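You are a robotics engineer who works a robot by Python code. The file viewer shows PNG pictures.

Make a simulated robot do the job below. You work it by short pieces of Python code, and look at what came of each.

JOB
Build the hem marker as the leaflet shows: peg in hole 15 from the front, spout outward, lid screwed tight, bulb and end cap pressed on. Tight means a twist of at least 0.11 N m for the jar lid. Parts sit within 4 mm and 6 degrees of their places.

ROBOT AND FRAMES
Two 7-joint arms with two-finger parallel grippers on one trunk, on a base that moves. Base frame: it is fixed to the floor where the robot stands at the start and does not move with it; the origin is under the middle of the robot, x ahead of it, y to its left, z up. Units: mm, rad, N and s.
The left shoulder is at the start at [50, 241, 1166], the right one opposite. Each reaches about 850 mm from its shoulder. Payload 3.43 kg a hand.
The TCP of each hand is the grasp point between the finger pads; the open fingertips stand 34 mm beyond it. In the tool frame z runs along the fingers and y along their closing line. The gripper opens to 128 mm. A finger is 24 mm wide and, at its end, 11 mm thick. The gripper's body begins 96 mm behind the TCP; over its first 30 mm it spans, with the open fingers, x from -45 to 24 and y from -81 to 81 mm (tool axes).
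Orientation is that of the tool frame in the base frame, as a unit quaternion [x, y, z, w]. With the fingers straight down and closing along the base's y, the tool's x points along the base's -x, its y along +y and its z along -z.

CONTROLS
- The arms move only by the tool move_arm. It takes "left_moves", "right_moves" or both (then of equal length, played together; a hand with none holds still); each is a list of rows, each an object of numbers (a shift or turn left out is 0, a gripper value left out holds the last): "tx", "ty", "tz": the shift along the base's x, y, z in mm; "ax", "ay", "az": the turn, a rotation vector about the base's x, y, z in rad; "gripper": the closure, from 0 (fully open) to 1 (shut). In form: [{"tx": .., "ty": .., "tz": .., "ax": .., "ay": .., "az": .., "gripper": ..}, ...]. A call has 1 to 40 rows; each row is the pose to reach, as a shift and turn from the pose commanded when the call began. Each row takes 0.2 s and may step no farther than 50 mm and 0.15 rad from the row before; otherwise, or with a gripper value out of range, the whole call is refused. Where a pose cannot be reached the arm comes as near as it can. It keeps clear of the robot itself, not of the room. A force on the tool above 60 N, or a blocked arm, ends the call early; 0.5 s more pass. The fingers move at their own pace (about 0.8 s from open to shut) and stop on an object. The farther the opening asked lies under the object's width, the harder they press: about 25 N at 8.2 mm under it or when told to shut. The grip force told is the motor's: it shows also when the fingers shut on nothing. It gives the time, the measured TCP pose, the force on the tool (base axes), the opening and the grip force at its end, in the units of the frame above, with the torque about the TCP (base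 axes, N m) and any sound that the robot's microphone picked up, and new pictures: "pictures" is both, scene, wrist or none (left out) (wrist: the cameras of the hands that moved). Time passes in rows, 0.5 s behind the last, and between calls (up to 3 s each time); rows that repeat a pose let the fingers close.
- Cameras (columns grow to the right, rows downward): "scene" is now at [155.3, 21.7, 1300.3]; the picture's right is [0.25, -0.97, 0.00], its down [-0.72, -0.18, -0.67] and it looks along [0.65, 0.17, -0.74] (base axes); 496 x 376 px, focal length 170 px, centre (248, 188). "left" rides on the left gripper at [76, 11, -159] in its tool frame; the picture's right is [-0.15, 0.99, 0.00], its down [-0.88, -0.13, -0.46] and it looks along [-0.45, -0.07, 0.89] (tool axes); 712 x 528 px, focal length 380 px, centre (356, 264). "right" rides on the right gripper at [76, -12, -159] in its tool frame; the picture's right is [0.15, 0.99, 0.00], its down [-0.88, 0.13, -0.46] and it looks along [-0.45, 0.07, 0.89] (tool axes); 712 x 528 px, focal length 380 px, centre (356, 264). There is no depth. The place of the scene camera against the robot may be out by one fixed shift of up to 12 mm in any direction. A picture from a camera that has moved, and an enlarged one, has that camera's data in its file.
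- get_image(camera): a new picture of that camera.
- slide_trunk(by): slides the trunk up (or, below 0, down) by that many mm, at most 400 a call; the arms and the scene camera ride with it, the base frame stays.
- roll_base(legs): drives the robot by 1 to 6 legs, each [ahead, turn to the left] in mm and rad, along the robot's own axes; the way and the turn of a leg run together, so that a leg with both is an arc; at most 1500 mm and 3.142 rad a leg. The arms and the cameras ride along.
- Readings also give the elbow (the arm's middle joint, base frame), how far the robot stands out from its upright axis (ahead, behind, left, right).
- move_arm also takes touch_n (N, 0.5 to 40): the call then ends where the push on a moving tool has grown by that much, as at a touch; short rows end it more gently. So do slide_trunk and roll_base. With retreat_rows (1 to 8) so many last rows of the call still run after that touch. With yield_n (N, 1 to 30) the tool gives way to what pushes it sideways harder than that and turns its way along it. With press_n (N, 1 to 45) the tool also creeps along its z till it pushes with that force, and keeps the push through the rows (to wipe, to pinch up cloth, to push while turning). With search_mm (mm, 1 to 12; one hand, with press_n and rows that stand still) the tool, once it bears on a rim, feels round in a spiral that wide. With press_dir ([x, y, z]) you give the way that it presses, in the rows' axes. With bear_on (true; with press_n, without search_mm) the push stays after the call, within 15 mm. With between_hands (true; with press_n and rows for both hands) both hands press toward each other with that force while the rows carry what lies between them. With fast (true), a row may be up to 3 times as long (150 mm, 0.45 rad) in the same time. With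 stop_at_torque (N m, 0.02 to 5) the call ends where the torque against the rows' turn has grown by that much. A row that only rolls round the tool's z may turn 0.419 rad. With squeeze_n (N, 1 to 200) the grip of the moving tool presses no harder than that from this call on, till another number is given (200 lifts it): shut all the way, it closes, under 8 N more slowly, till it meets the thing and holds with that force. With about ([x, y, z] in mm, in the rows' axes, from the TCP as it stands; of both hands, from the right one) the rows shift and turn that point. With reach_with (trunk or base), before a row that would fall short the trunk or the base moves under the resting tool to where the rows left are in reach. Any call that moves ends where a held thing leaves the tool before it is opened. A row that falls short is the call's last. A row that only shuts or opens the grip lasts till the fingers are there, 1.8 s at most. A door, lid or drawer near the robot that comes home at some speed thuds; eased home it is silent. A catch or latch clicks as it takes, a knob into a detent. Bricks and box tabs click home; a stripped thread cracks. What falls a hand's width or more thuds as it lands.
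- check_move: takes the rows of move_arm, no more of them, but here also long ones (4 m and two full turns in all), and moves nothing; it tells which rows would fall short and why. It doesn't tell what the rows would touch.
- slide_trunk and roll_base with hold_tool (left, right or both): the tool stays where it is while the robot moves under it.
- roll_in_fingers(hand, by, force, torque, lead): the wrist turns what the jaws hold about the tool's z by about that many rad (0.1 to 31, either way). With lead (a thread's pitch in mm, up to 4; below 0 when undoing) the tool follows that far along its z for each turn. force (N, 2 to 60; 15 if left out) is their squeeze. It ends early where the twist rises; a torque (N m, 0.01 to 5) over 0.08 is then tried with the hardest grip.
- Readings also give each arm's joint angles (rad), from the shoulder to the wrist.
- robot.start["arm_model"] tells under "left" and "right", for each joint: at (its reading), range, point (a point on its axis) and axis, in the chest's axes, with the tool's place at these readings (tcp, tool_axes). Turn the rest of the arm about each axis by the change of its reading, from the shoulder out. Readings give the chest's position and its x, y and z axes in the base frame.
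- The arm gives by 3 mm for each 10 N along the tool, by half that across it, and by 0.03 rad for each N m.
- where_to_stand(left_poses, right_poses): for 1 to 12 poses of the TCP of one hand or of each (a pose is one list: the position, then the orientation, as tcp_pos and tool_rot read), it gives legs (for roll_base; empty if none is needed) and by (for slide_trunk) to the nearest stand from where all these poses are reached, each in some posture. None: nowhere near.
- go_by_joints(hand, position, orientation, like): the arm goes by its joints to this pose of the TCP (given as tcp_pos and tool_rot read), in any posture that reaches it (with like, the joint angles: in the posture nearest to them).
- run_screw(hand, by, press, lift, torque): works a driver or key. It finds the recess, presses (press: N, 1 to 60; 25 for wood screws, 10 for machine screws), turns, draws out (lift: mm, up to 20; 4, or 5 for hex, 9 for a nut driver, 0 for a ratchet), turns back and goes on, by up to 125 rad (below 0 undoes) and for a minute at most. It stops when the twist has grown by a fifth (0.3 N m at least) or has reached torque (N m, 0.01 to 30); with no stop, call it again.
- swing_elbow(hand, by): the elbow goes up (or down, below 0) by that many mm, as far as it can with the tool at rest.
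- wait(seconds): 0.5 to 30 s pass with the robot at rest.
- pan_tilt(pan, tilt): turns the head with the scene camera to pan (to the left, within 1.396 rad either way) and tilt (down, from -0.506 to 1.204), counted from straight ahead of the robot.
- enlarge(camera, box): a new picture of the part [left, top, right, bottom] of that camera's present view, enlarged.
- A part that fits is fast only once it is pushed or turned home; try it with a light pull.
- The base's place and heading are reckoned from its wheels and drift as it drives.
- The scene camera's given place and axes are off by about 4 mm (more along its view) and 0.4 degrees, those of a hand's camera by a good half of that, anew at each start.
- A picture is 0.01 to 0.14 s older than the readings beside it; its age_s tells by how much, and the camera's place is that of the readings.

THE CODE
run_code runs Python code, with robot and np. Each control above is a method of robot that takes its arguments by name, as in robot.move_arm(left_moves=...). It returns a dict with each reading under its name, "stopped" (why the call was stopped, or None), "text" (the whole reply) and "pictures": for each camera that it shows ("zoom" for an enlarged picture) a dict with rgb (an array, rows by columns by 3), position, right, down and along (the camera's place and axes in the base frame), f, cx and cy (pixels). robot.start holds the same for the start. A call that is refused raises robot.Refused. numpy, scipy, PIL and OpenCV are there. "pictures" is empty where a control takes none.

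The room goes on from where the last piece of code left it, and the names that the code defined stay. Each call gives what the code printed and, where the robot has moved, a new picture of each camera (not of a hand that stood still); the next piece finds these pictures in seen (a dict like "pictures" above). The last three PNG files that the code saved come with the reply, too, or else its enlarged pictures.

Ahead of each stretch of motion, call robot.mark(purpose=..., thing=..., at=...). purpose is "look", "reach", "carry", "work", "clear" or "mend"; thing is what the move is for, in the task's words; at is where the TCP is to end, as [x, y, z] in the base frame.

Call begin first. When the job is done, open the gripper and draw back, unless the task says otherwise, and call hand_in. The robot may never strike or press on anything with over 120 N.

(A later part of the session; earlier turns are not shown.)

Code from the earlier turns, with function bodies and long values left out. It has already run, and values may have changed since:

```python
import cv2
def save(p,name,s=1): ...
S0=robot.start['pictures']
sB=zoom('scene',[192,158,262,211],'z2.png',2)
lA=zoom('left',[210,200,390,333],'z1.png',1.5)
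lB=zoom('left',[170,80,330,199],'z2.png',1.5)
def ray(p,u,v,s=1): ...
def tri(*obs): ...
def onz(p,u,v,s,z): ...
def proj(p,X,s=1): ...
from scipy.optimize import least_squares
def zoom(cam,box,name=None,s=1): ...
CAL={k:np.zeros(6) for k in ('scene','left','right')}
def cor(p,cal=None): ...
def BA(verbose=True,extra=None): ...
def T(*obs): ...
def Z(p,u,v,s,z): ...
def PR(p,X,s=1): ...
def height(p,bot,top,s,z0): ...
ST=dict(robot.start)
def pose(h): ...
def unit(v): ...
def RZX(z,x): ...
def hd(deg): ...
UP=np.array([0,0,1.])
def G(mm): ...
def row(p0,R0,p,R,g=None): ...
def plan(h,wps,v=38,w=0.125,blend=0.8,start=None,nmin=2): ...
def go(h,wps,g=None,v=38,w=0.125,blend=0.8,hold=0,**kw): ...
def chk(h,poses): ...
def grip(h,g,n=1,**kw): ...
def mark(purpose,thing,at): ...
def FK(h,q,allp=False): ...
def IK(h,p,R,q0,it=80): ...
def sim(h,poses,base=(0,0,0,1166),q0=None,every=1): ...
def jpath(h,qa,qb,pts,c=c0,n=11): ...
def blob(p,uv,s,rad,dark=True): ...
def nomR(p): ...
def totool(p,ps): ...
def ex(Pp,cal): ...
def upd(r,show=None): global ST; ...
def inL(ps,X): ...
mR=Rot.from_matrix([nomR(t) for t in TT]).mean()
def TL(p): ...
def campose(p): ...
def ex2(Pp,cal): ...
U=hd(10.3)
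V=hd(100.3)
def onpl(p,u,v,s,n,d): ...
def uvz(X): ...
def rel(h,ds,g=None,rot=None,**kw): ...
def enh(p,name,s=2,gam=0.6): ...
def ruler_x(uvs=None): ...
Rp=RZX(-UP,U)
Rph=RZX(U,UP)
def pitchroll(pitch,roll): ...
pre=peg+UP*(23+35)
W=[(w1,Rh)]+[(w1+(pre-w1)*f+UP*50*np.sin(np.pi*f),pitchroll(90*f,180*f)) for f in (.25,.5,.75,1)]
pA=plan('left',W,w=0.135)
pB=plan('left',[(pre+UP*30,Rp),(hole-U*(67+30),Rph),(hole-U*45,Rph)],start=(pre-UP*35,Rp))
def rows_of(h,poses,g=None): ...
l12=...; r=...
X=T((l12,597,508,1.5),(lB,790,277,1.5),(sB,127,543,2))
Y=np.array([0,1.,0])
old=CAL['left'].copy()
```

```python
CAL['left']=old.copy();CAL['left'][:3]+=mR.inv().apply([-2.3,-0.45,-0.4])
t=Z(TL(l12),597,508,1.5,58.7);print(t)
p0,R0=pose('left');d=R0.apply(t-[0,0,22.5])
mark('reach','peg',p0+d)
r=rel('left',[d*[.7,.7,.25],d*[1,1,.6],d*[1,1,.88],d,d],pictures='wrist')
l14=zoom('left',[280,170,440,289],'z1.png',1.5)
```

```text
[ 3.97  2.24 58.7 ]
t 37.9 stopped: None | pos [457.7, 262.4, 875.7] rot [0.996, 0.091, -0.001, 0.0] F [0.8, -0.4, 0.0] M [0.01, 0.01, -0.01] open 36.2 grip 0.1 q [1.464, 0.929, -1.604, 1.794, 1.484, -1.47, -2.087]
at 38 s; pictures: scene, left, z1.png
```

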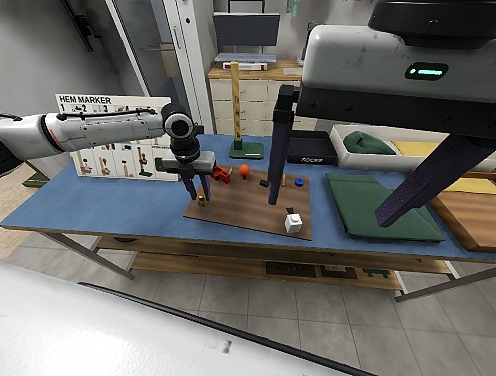

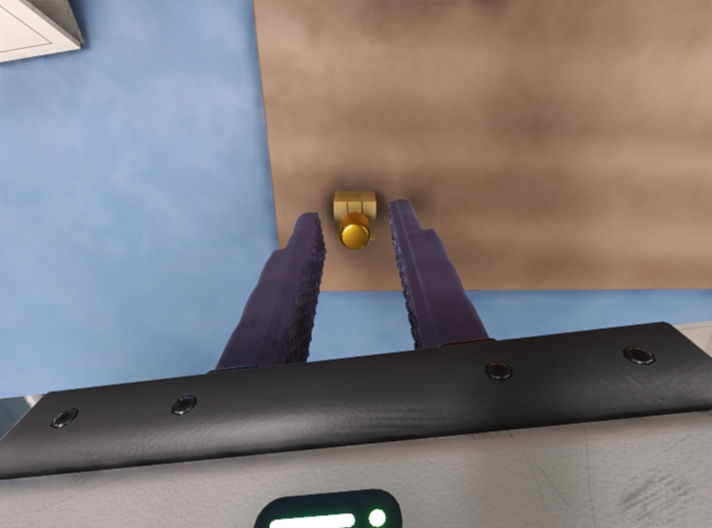

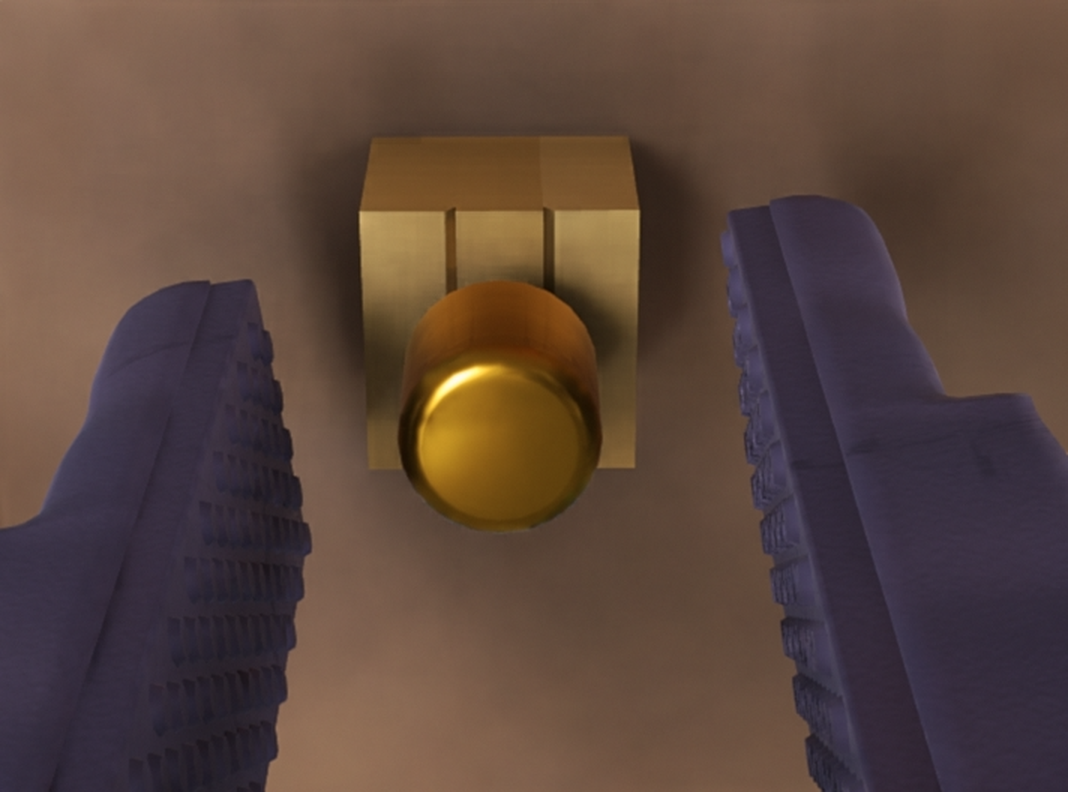

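```python
for z in (22,24,26,28): print(Z(TL(l14),500,445,1.5,z), np.linalg.norm(Z(TL(l14),398,440,1.5,z+2)-Z(TL(l14),603,440,1.5,z+2)))
t=Z(TL(l14),500,445,1.5,24.5)
p0,R0=pose('left');d=R0.apply([0,t[1],1.5]);print(d)
r=rel('left',[d]*5,g=[G(36),1,1,1,1],pictures='wrist')
l15=zoom('left',[280,170,440,289],'z1.png',1.5)
s13=zoom('scene',[183,182,223,212],'z2.png',2)
```

```text
[ 0.33 -0.83 22.  ] 15.752987402061734
[-0.49 -0.97 24.  ] 15.928051561531351
[-1.32 -1.1  26.  ] 16.10311572100098
[-2.15 -1.23 28.  ] 16.278179880470592
[-0.18  0.98 -1.5 ]
t 39.4 stopped: None | pos [458.1, 262.1, 873.4] rot [0.996, 0.091, -0.001, 0.0] F [0.0, 1.2, -0.2] M [0.01, 0.01, 0.02] open 14.4 grip 25.2 q [1.459, 0.929, -1.604, 1.792, 1.482, -1.464, -2.089]
   > left_mean force: [0.02, -0.04, -0.17]
   > right_mean force: [0.01, -0.32, -0.04]
at 39 s; pictures: scene, left, z1.png, z2.png
```

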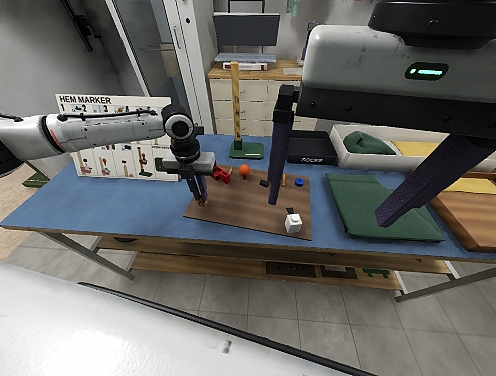

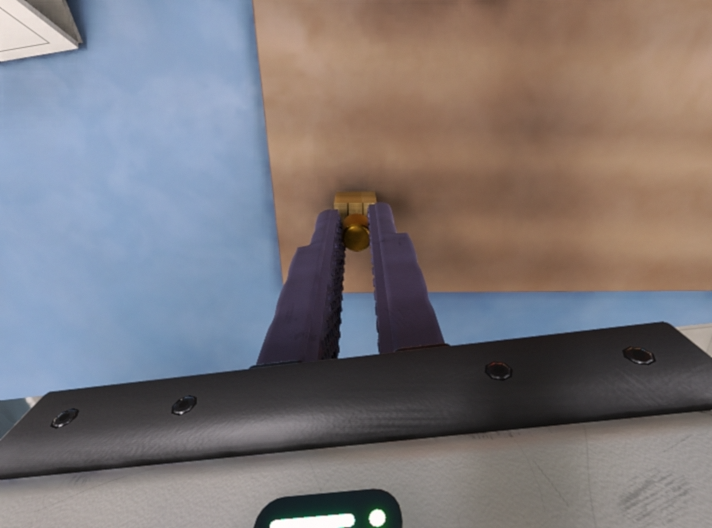

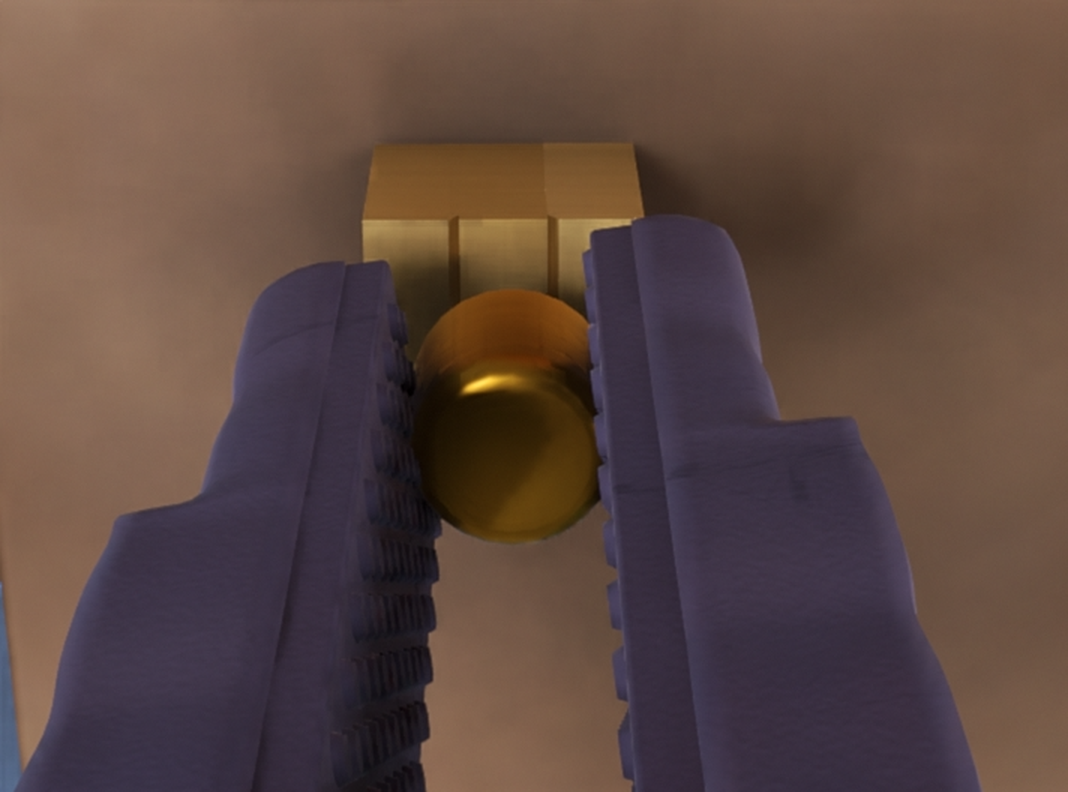

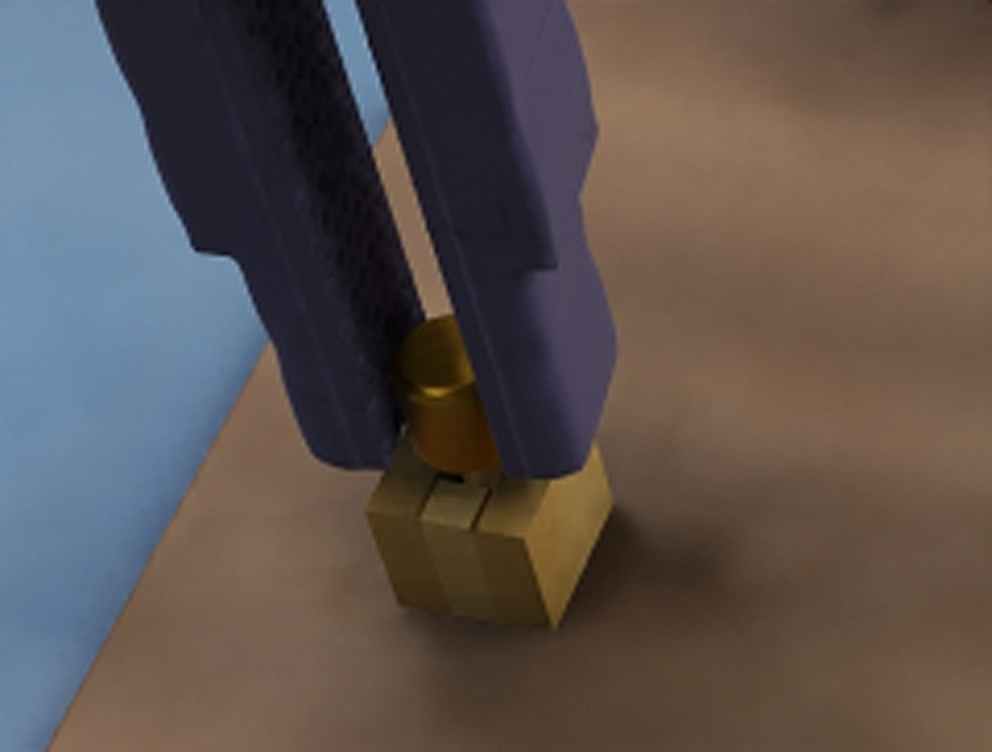

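```python
def W3(u,v,z): return U*u+V*v+UP*z
mark('carry','peg',W3(776,87,948.5))
r=rel('left',[UP*z for z in (6,20,40,55)])
s14=zoom('scene',[175,172,215,202]);enh(s14,'z2.png');ps14=pose('left')
l16=zoom('left',[280,150,440,269],'z3.png',1.5)
tgt=W3(821.2-66-18,87.5,949)
r=go('left',[((pose('left')[0]+tgt)/2+UP*22-U*15,pitchroll(42,180)),(tgt-U*25,Rph),(tgt,Rph)],hold=1,pictures='wrist')
l17=zoom('left',[265,130,425,249],'z1.png',1.5)
print(uvz(pose('left')[0]),np.degrees(uvz((pose('left')[1]*Rph.inv()).as_rotvec())))
```

```text
t 40.7 stopped: None | pos [457.9, 262.7, 927.9] rot [0.996, 0.091, -0.001, 0.0] F [0.1, -0.5, 1.1] M [-0.02, 0.0, 0.0] open 14.4 grip 25.3 q [1.541, 0.941, -1.541, 1.81, 1.559, -1.58, -2.089]
t 44.1 stopped: None | pos [710.3, 219.8, 949.4] rot [0.705, 0.061, 0.704, -0.063] F [0.1, 0.0, 0.1] M [-0.01, 0.01, 0.0] open 14.3 grip 24.9 q [1.23, 0.564, -1.772, 1.442, -0.438, -1.175, -1.129]
[738.15  89.25 949.4 ] [ 0.17  0.07 -0.24]
at 44 s; pictures: scene, left, z2.png, z3.png, z1.png
```

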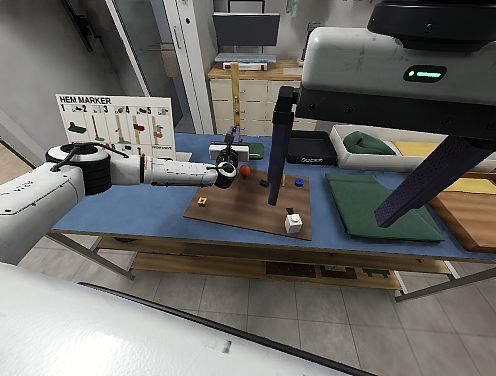

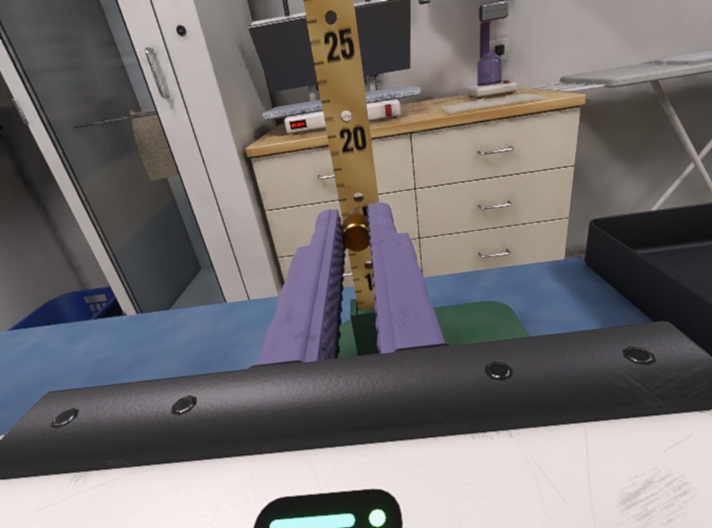

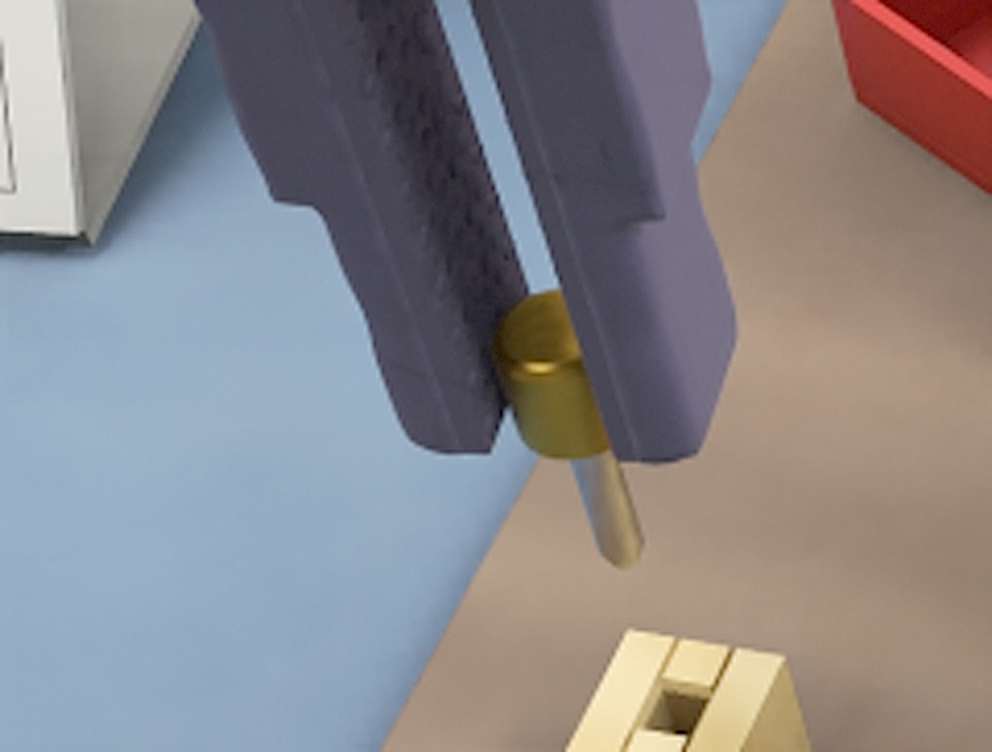

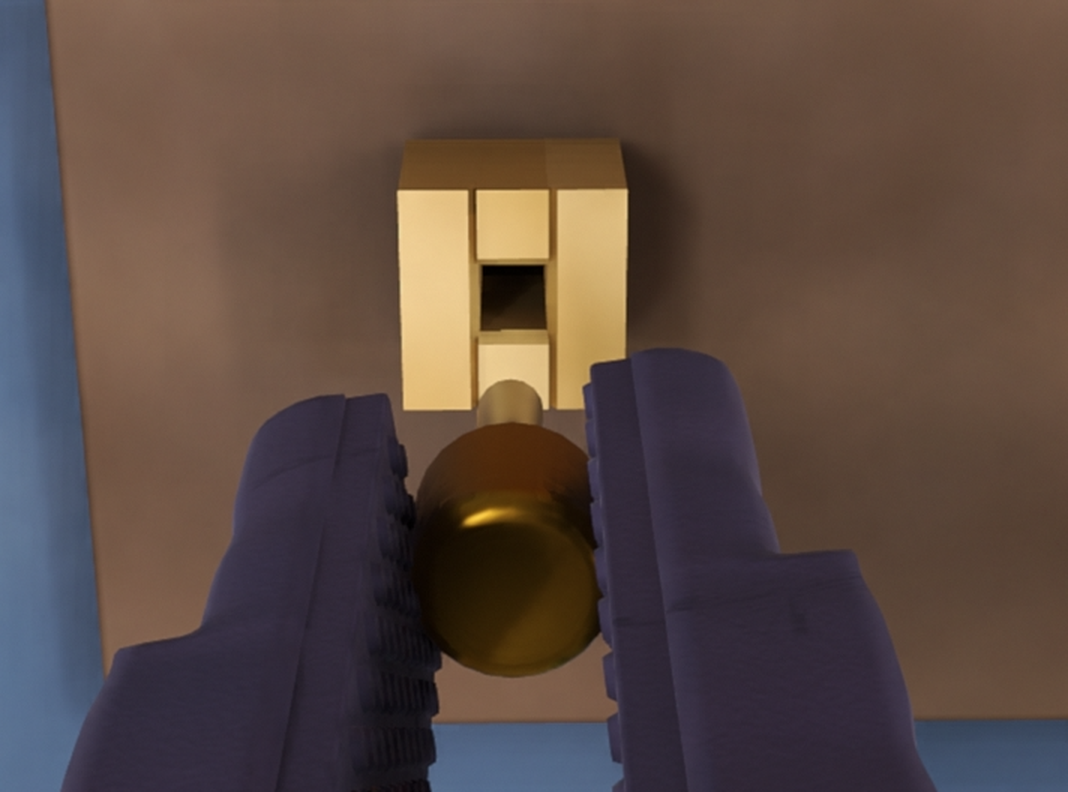

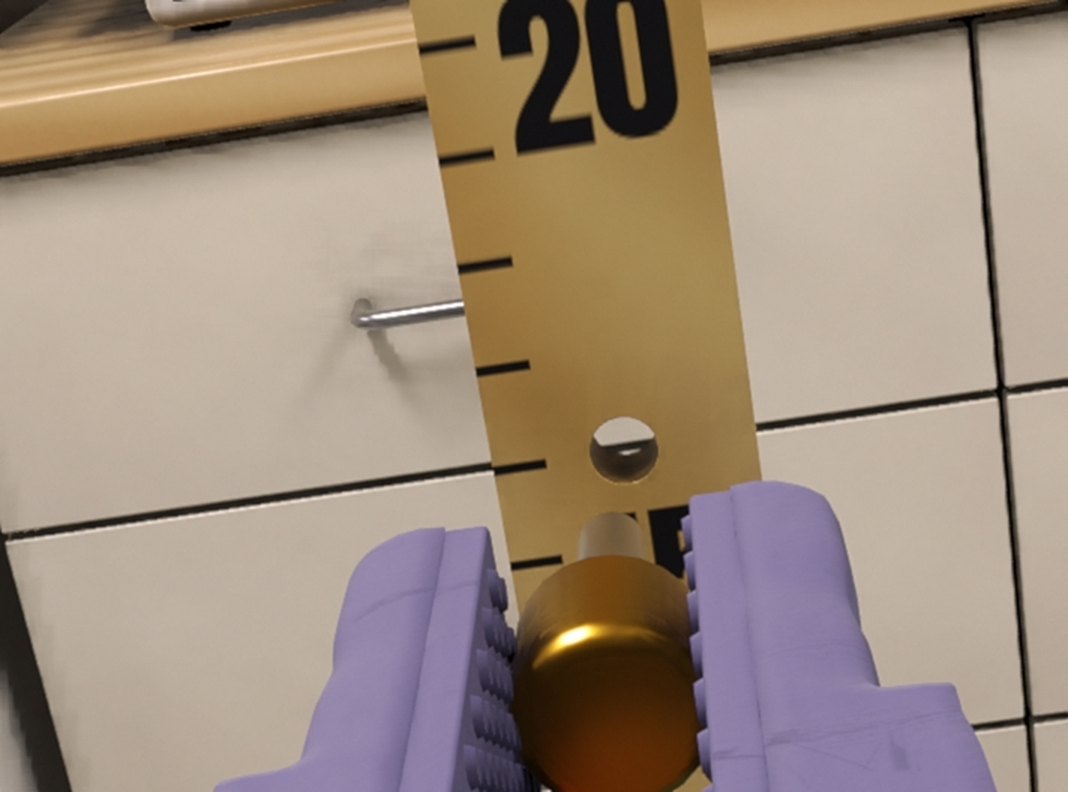

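```python
l18=zoom('left',[150,0,560,304],'z1.png',1.5)
l19=zoom('left',[255,5,425,131],'z2.png',1.5)
for z in (78,81,84,87): print(z,Z(TL(l17),623.5,450,1.5,z),Z(TL(l17),589,453,1.5,z)[1]-Z(TL(l17),658,447,1.5,z)[1])
for z in (60,63,66): print('pin',Z(TL(l17),607,513,1.5,z),Z(TL(l17),578,550,1.5,z),Z(TL(l17),642,543,1.5,z))
print('knob',[Z(TL(l16),*uv,1.5,z) for uv,z in [((508,423),38),((520,676),24.5)]])
q=totool(cor(s14),ps14)
def onpl0(q,u,v,s,n,d):
    c,dd=ray(q,u,v,s);return c+dd*(d-c@n)/(dd@n)
X1=np.array([1.,0,0])
print('tipcorner',onpl0(q,490,452,2,X1,-12),onpl0(q,616,460,2,X1,-12),'pin tip',onpl0(q,626,568,2,X1,-1.8),'knob far top',onpl0(q,550,292,2,X1,7.5),'knob near bottom',onpl0(q,565,458,2,X1,-7.7))
```

```text
78 [ 3.45  1.63 78.  ] -6.584330363783648
81 [ 2.55  1.51 81.  ] -6.668756343039385
84 [ 1.64  1.4  84.  ] -6.753182322295124
87 [ 0.74  1.28 87.  ] -6.837608301550864
pin [ 3.38  0.07 60.  ] [ 0.33 -2.99 60.  ] [ 0.17  2.77 60.  ]
pin [ 2.4  -0.08 63.  ] [-0.69 -3.18 63.  ] [-0.86  2.66 63.  ]
pin [ 1.42 -0.22 66.  ] [-1.71 -3.37 66.  ] [-1.88  2.55 66.  ]
knob [array([ 6.98,  0.7 , 38.  ]), array([-9.16, -0.64, 24.5 ])]
tipcorner [-12.   -10.45  36.55] [-12.     5.6   36.75] pin tip [-1.8  -2.95 70.81] knob far top [ 7.5  -6.13 27.48] knob near bottom [-7.7  -3.24 41.97]
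at 44 s; pictures: z1.png, z2.png
```

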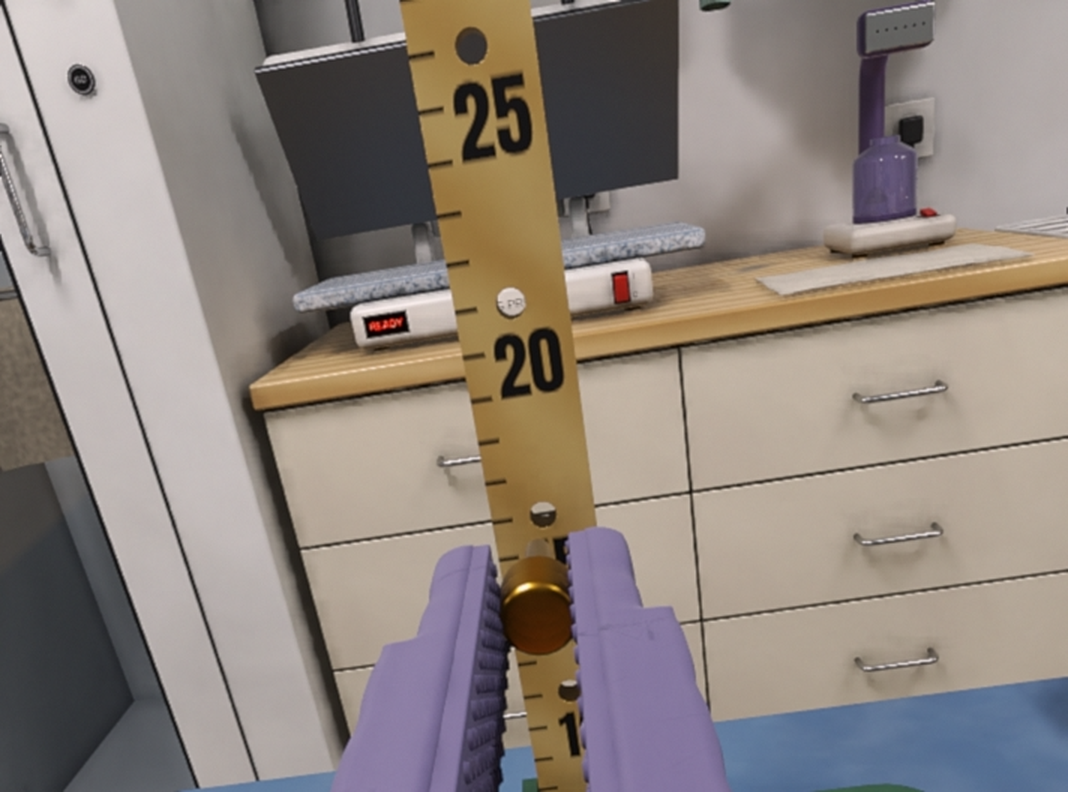

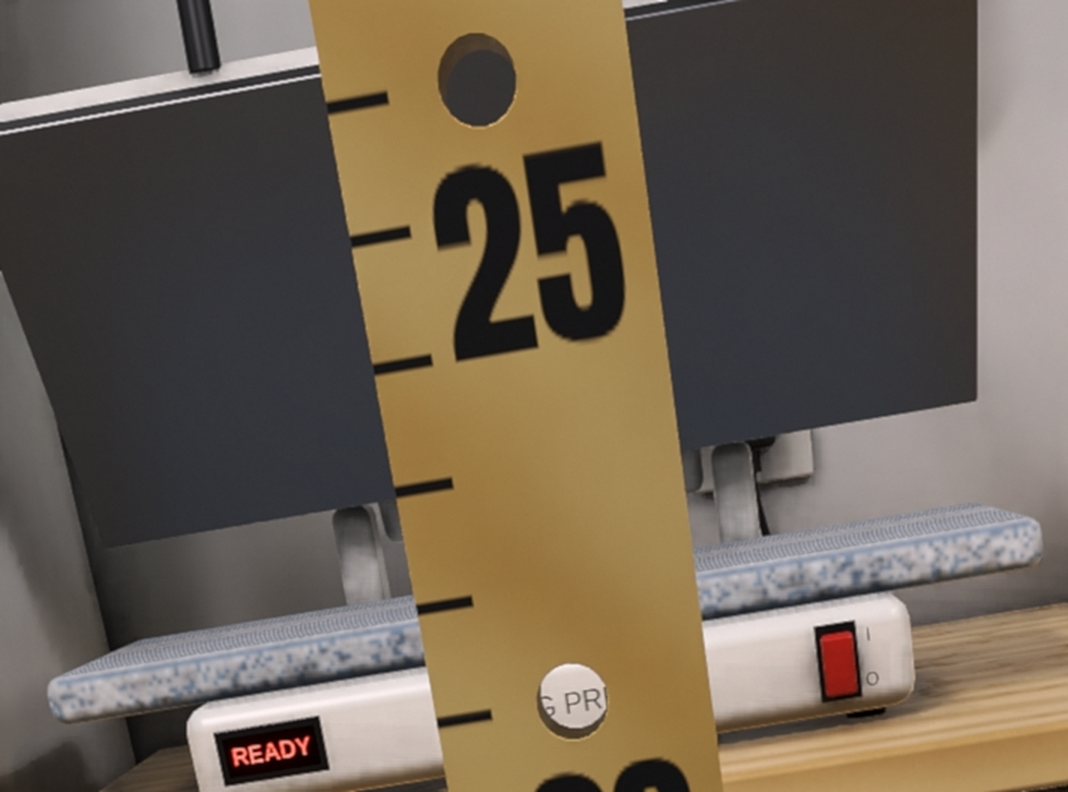

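```python
def fitline(obs,x0=(0,0,80)):
    def f(x):
        d=unit([1,x[3],x[4]])
        return np.concatenate([(PR(TL(p),x[:3]+d*s_,1.5)-[u,v])/p['f']*1000 for p,u,v,s_ in obs])
    s=least_squares(f,[*x0,0,0]);return s.x[:3],np.degrees(s.x[3:]),s.fun
print(fitline([(l19,477,79.5,100),(l19,573,701.5,50),(l17,623.5,450,0),(l18,569,691,-50)]))
for z in (80,82,84): print([Z(TL(p),u,v,1.5,z) for p,u,v in [(l19,477,79.5),(l19,573,701.5),(l17,623.5,450),(l18,569,691)]])
# leaflet top view: socket outline 38 x 22 as reference
H=cv2.getPerspectiveTransform(np.float32([[255,437],[590,339],[670,475],[333,578]]),np.float32([[19,-11],[-19,-11],[-19,11],[19,11]]))
print(cv2.perspectiveTransform(np.float32([[[348,404],[487,363],[297,311],[432,269],[522,567],[283,445],[578,357],[648,469],[343,558],[477,525],[533,513]]]),H)[0])
```

```text
(array([ 1.49,  1.31, 84.43]), array([-0.32, -0.22]), array([ 0.46, -0.04, -0.59, -0.04, -0.4 ,  0.22,  0.53, -0.14]))
[array([101.03,   0.85,  80.  ]), array([51.87,  1.29, 80.  ]), array([ 2.85,  1.55, 80.  ]), array([-46.17,   1.67,  80.  ])]
[array([101.26,   0.77,  82.  ]), array([51.68,  1.21, 82.  ]), array([ 2.25,  1.47, 82.  ]), array([-47.19,   1.59,  82.  ])]
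[array([101.48,   0.69,  84.  ]), array([51.49,  1.12, 84.  ]), array([ 1.64,  1.4 , 84.  ]), array([-48.21,   1.52,  84.  ])]
[[  8.34 -11.79]
 [ -7.44 -11.85]
 [  8.21 -26.72]
 [ -7.38 -27.25]
 [  0.51  17.23]
 [ 16.76  -8.8 ]
 [-16.76  -8.98]
 [-17.19   9.28]
 [ 17.02   8.76]
 [  2.53   9.8 ]
 [ -3.52  10.48]]
at 44 s; pictures: none, as the robot has not moved
```

```python
p0,R0=pose('left');d=R0.apply([2.7,1.7,13])
r=rel('left',[R0.apply([2.0,1.3,5]),R0.apply([2.7,1.7,10]),d,d],pictures='wrist')
l20=zoom('left',[295,160,415,249],'z1.png',1.5)
l21=zoom('left',[255,0,425,126],'z2.png',1.5)
print(uvz(pose('left')[0]),PR(TL(l20),[-1.2,-.3,71.4],1.5))
```

```text
t 45.0 stopped: None | pos [724.1, 220.0, 951.8] rot [0.705, 0.063, 0.704, -0.064] F [0.7, -0.4, 0.0] M [-0.03, 0.0, 0.0] open 14.3 grip 24.9 q [1.239, 0.541, -1.761, 1.386, -0.428, -1.136, -1.131]
[751.77  86.98 951.8 ] [547.01 430.02]
at 45 s; pictures: scene, left, z1.png, z2.png
```

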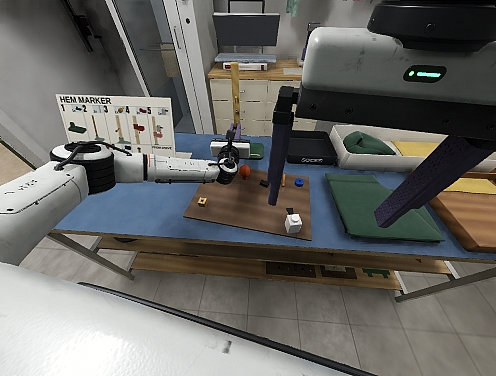

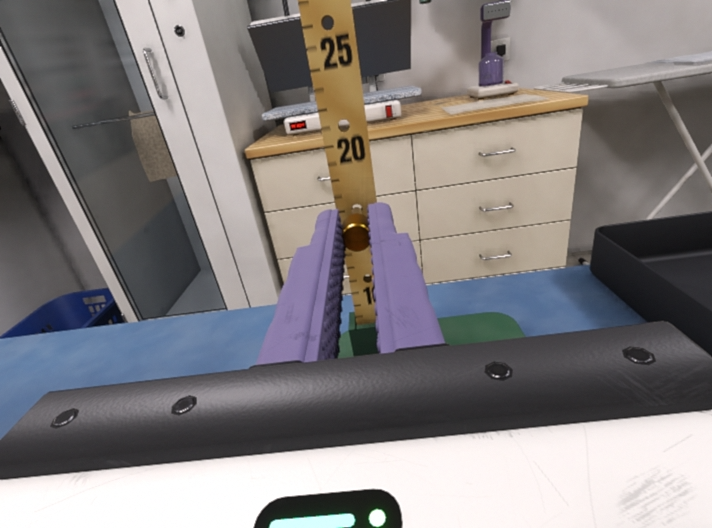

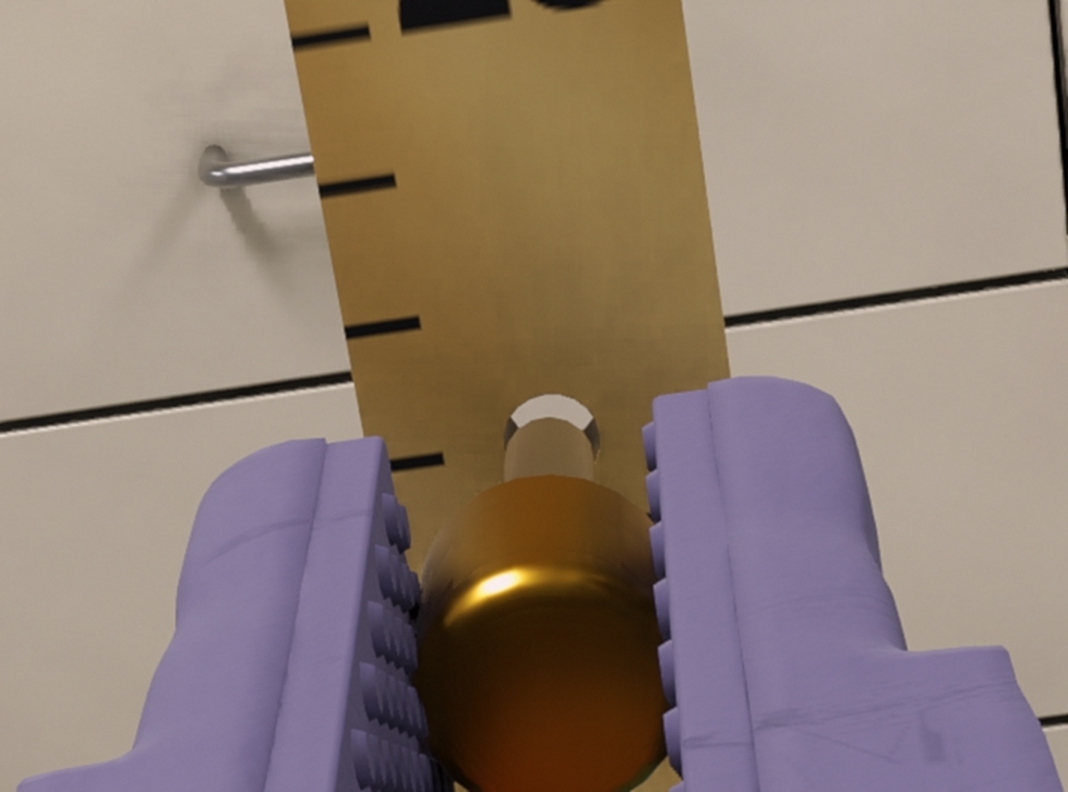

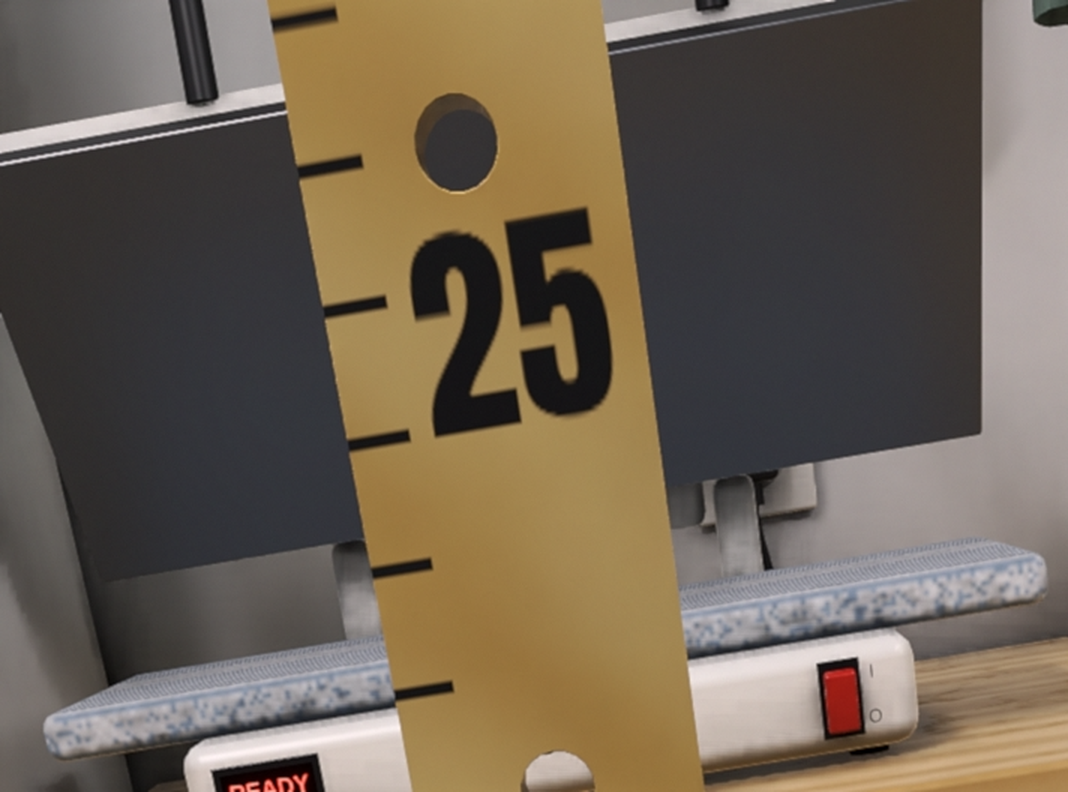

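```python
lf=robot.get_image(camera='left')['pictures']['left'];lf['cam']='left'
h=fitline([(l21,456.5,143.5,100),(l21,558,791.5,50),(l20,552,441,0),(lf,368*1.5,278.5*1.5,-50)]);print(h)
hx,hy,hz=h[0];dx=hx+1.3;dy=hy+0.3
adv=hz-39-7.2;print(dx,dy,adv)
p0,R0=pose('left')
mark('work','peg',p0+R0.apply([dx,dy,adv]))
r=rel('left',[R0.apply([dx,dy,0])+U*z for z in (0.5,2,3.5,5,6.5,8,10,12,14,16,18,20,22,adv)],touch_n=2.5,pictures='wrist')
l22=zoom('left',[295,170,415,259],'z1.png',1.5)
l23=zoom('left',[150,0,600,334],'z2.png',1.5)
print(uvz(pose('left')[0]),uvz(ST['left_ft_force']))
```

```text
(array([-2.  , -0.04, 71.33]), array([-0.43, -0.41]), array([-0.19,  0.01,  0.26,  0.05,  0.14, -0.14, -0.21,  0.08]))
-0.7024296670124313 0.26116079905519457 25.128626612133278
t 48.3 stopped: None | pos [748.1, 222.5, 952.7] rot [0.705, 0.062, 0.703, -0.064] F [-0.2, 0.5, -0.1] M [0.01, -0.02, 0.04] open 14.3 grip 25.0 q [1.258, 0.49, -1.777, 1.264, -0.415, -1.068, -1.096]
[775.83  85.15 952.7 ] [-0.11  0.53 -0.1 ]
at 48 s; pictures: scene, left, z1.png, z2.png
```

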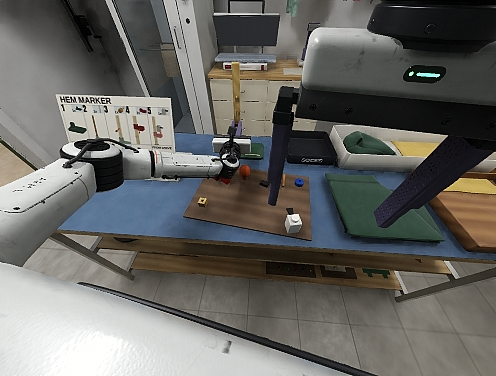

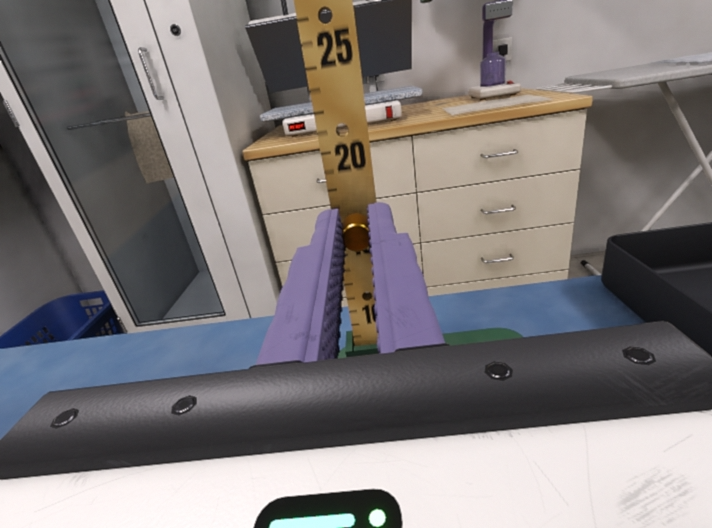

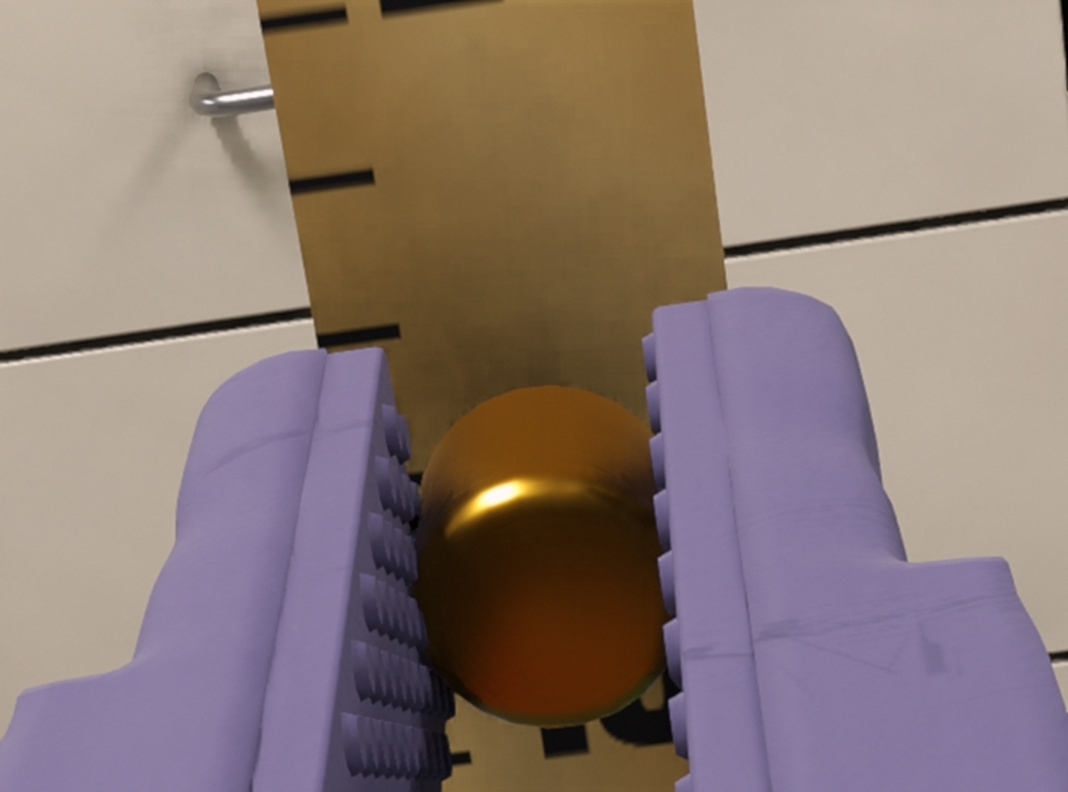

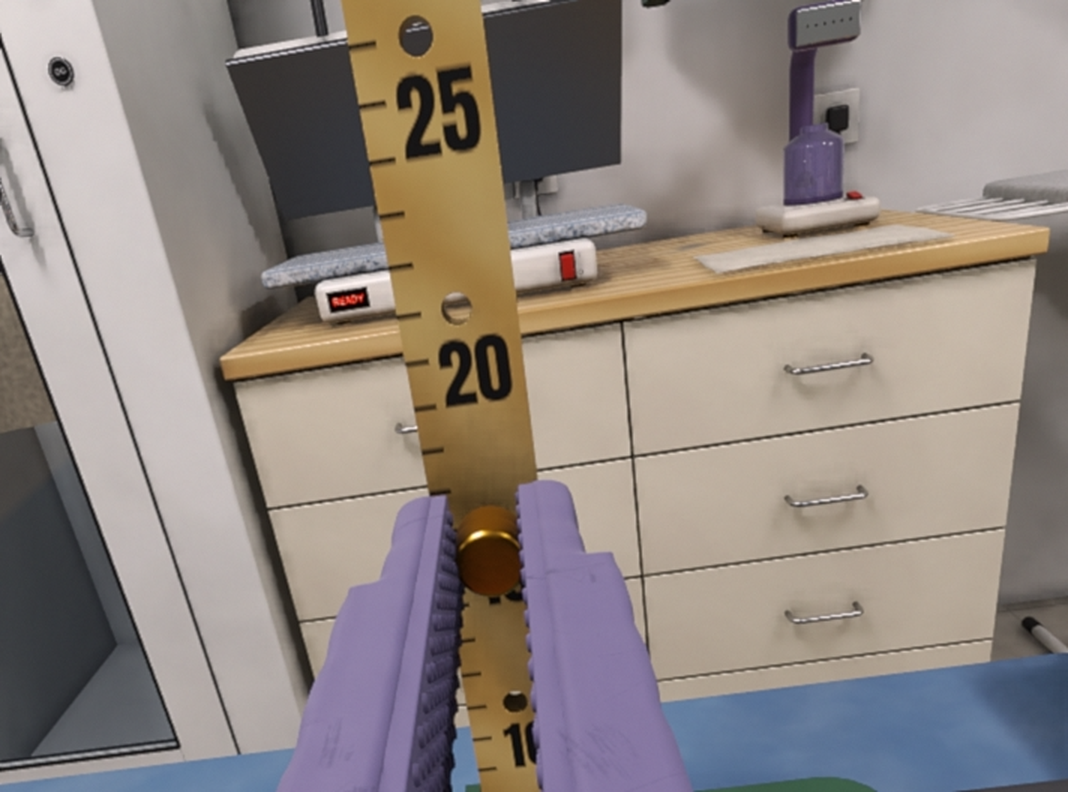

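```python
h=fitline([(l23,415.5,36.5,100),(l23,456.5,308.5,50),(l23,515,701.5,-50)]);print(h)
a=zoom('left',[255,0,445,141],'z1.png',1.5)
b=zoom('left',[310,270,430,359],'z2.png',1.5)
l24,l25=a,b
```

```text
(array([-1.31, -0.63, 48.5 ]), array([0.17, 0.25]), array([ 0.19, -0.03, -0.32,  0.05,  0.13, -0.02]))
at 48 s; pictures: z1.png, z2.png
```

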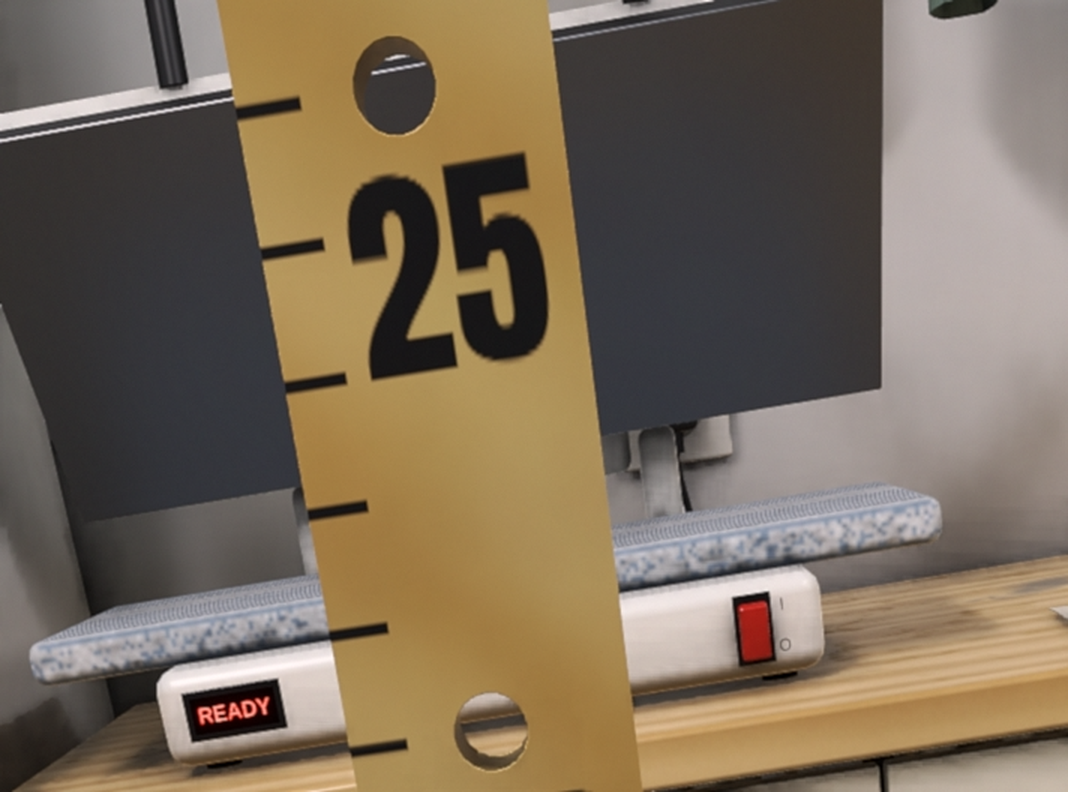

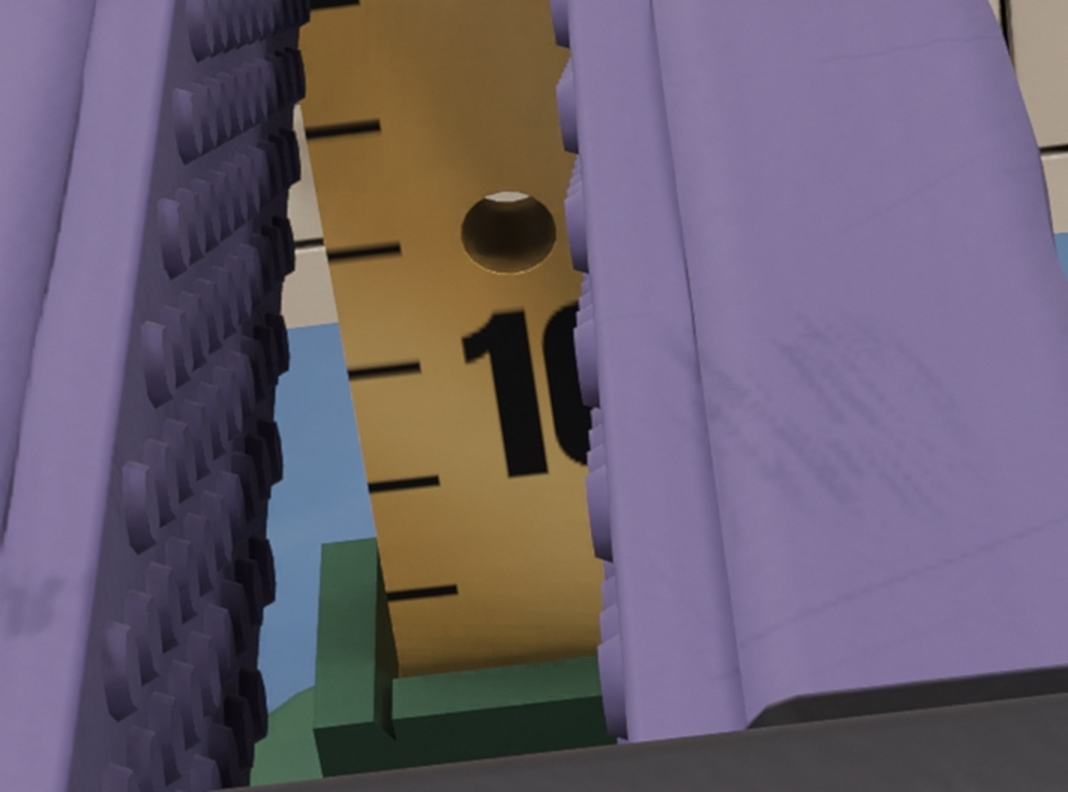

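```python
print(fitline([(l24,394.5,86,100),(l24,492,731.5,50),(l25,508.5,233,-50)]))
r=rel('left',[U*z-UP*0.3 for z in (1,2,2.6,2.6,2.6,2.6)],touch_n=3,pictures='wrist')
l24=zoom('left',[255,0,445,141],'z1.png',1.5)
l25=zoom('left',[310,270,430,359],'z2.png',1.5)
l22=zoom('left',[295,170,415,259],'z3.png',1.5)
print(uvz(pose('left')[0]))
```

```text
(array([-1.33, -0.53, 48.12]), array([0.17, 0.24]), array([ 0.27, -0.04, -0.46,  0.07,  0.19, -0.03]))
t 49.7 stopped: None | pos [748.9, 223.5, 951.3] rot [0.705, 0.062, 0.704, -0.064] F [0.0, 0.5, -1.4] M [-0.02, 0.02, 0.03] open 14.3 grip 24.9 q [1.257, 0.49, -1.777, 1.255, -0.417, -1.058, -1.093]
   > left_mean force: [-0.14, -0.22, 0.09]
   > right_mean force: [-0.08, 0.05, -0.06]
[776.79  85.99 951.3 ]
at 50 s; pictures: scene, z1.png, z2.png, z3.png
```

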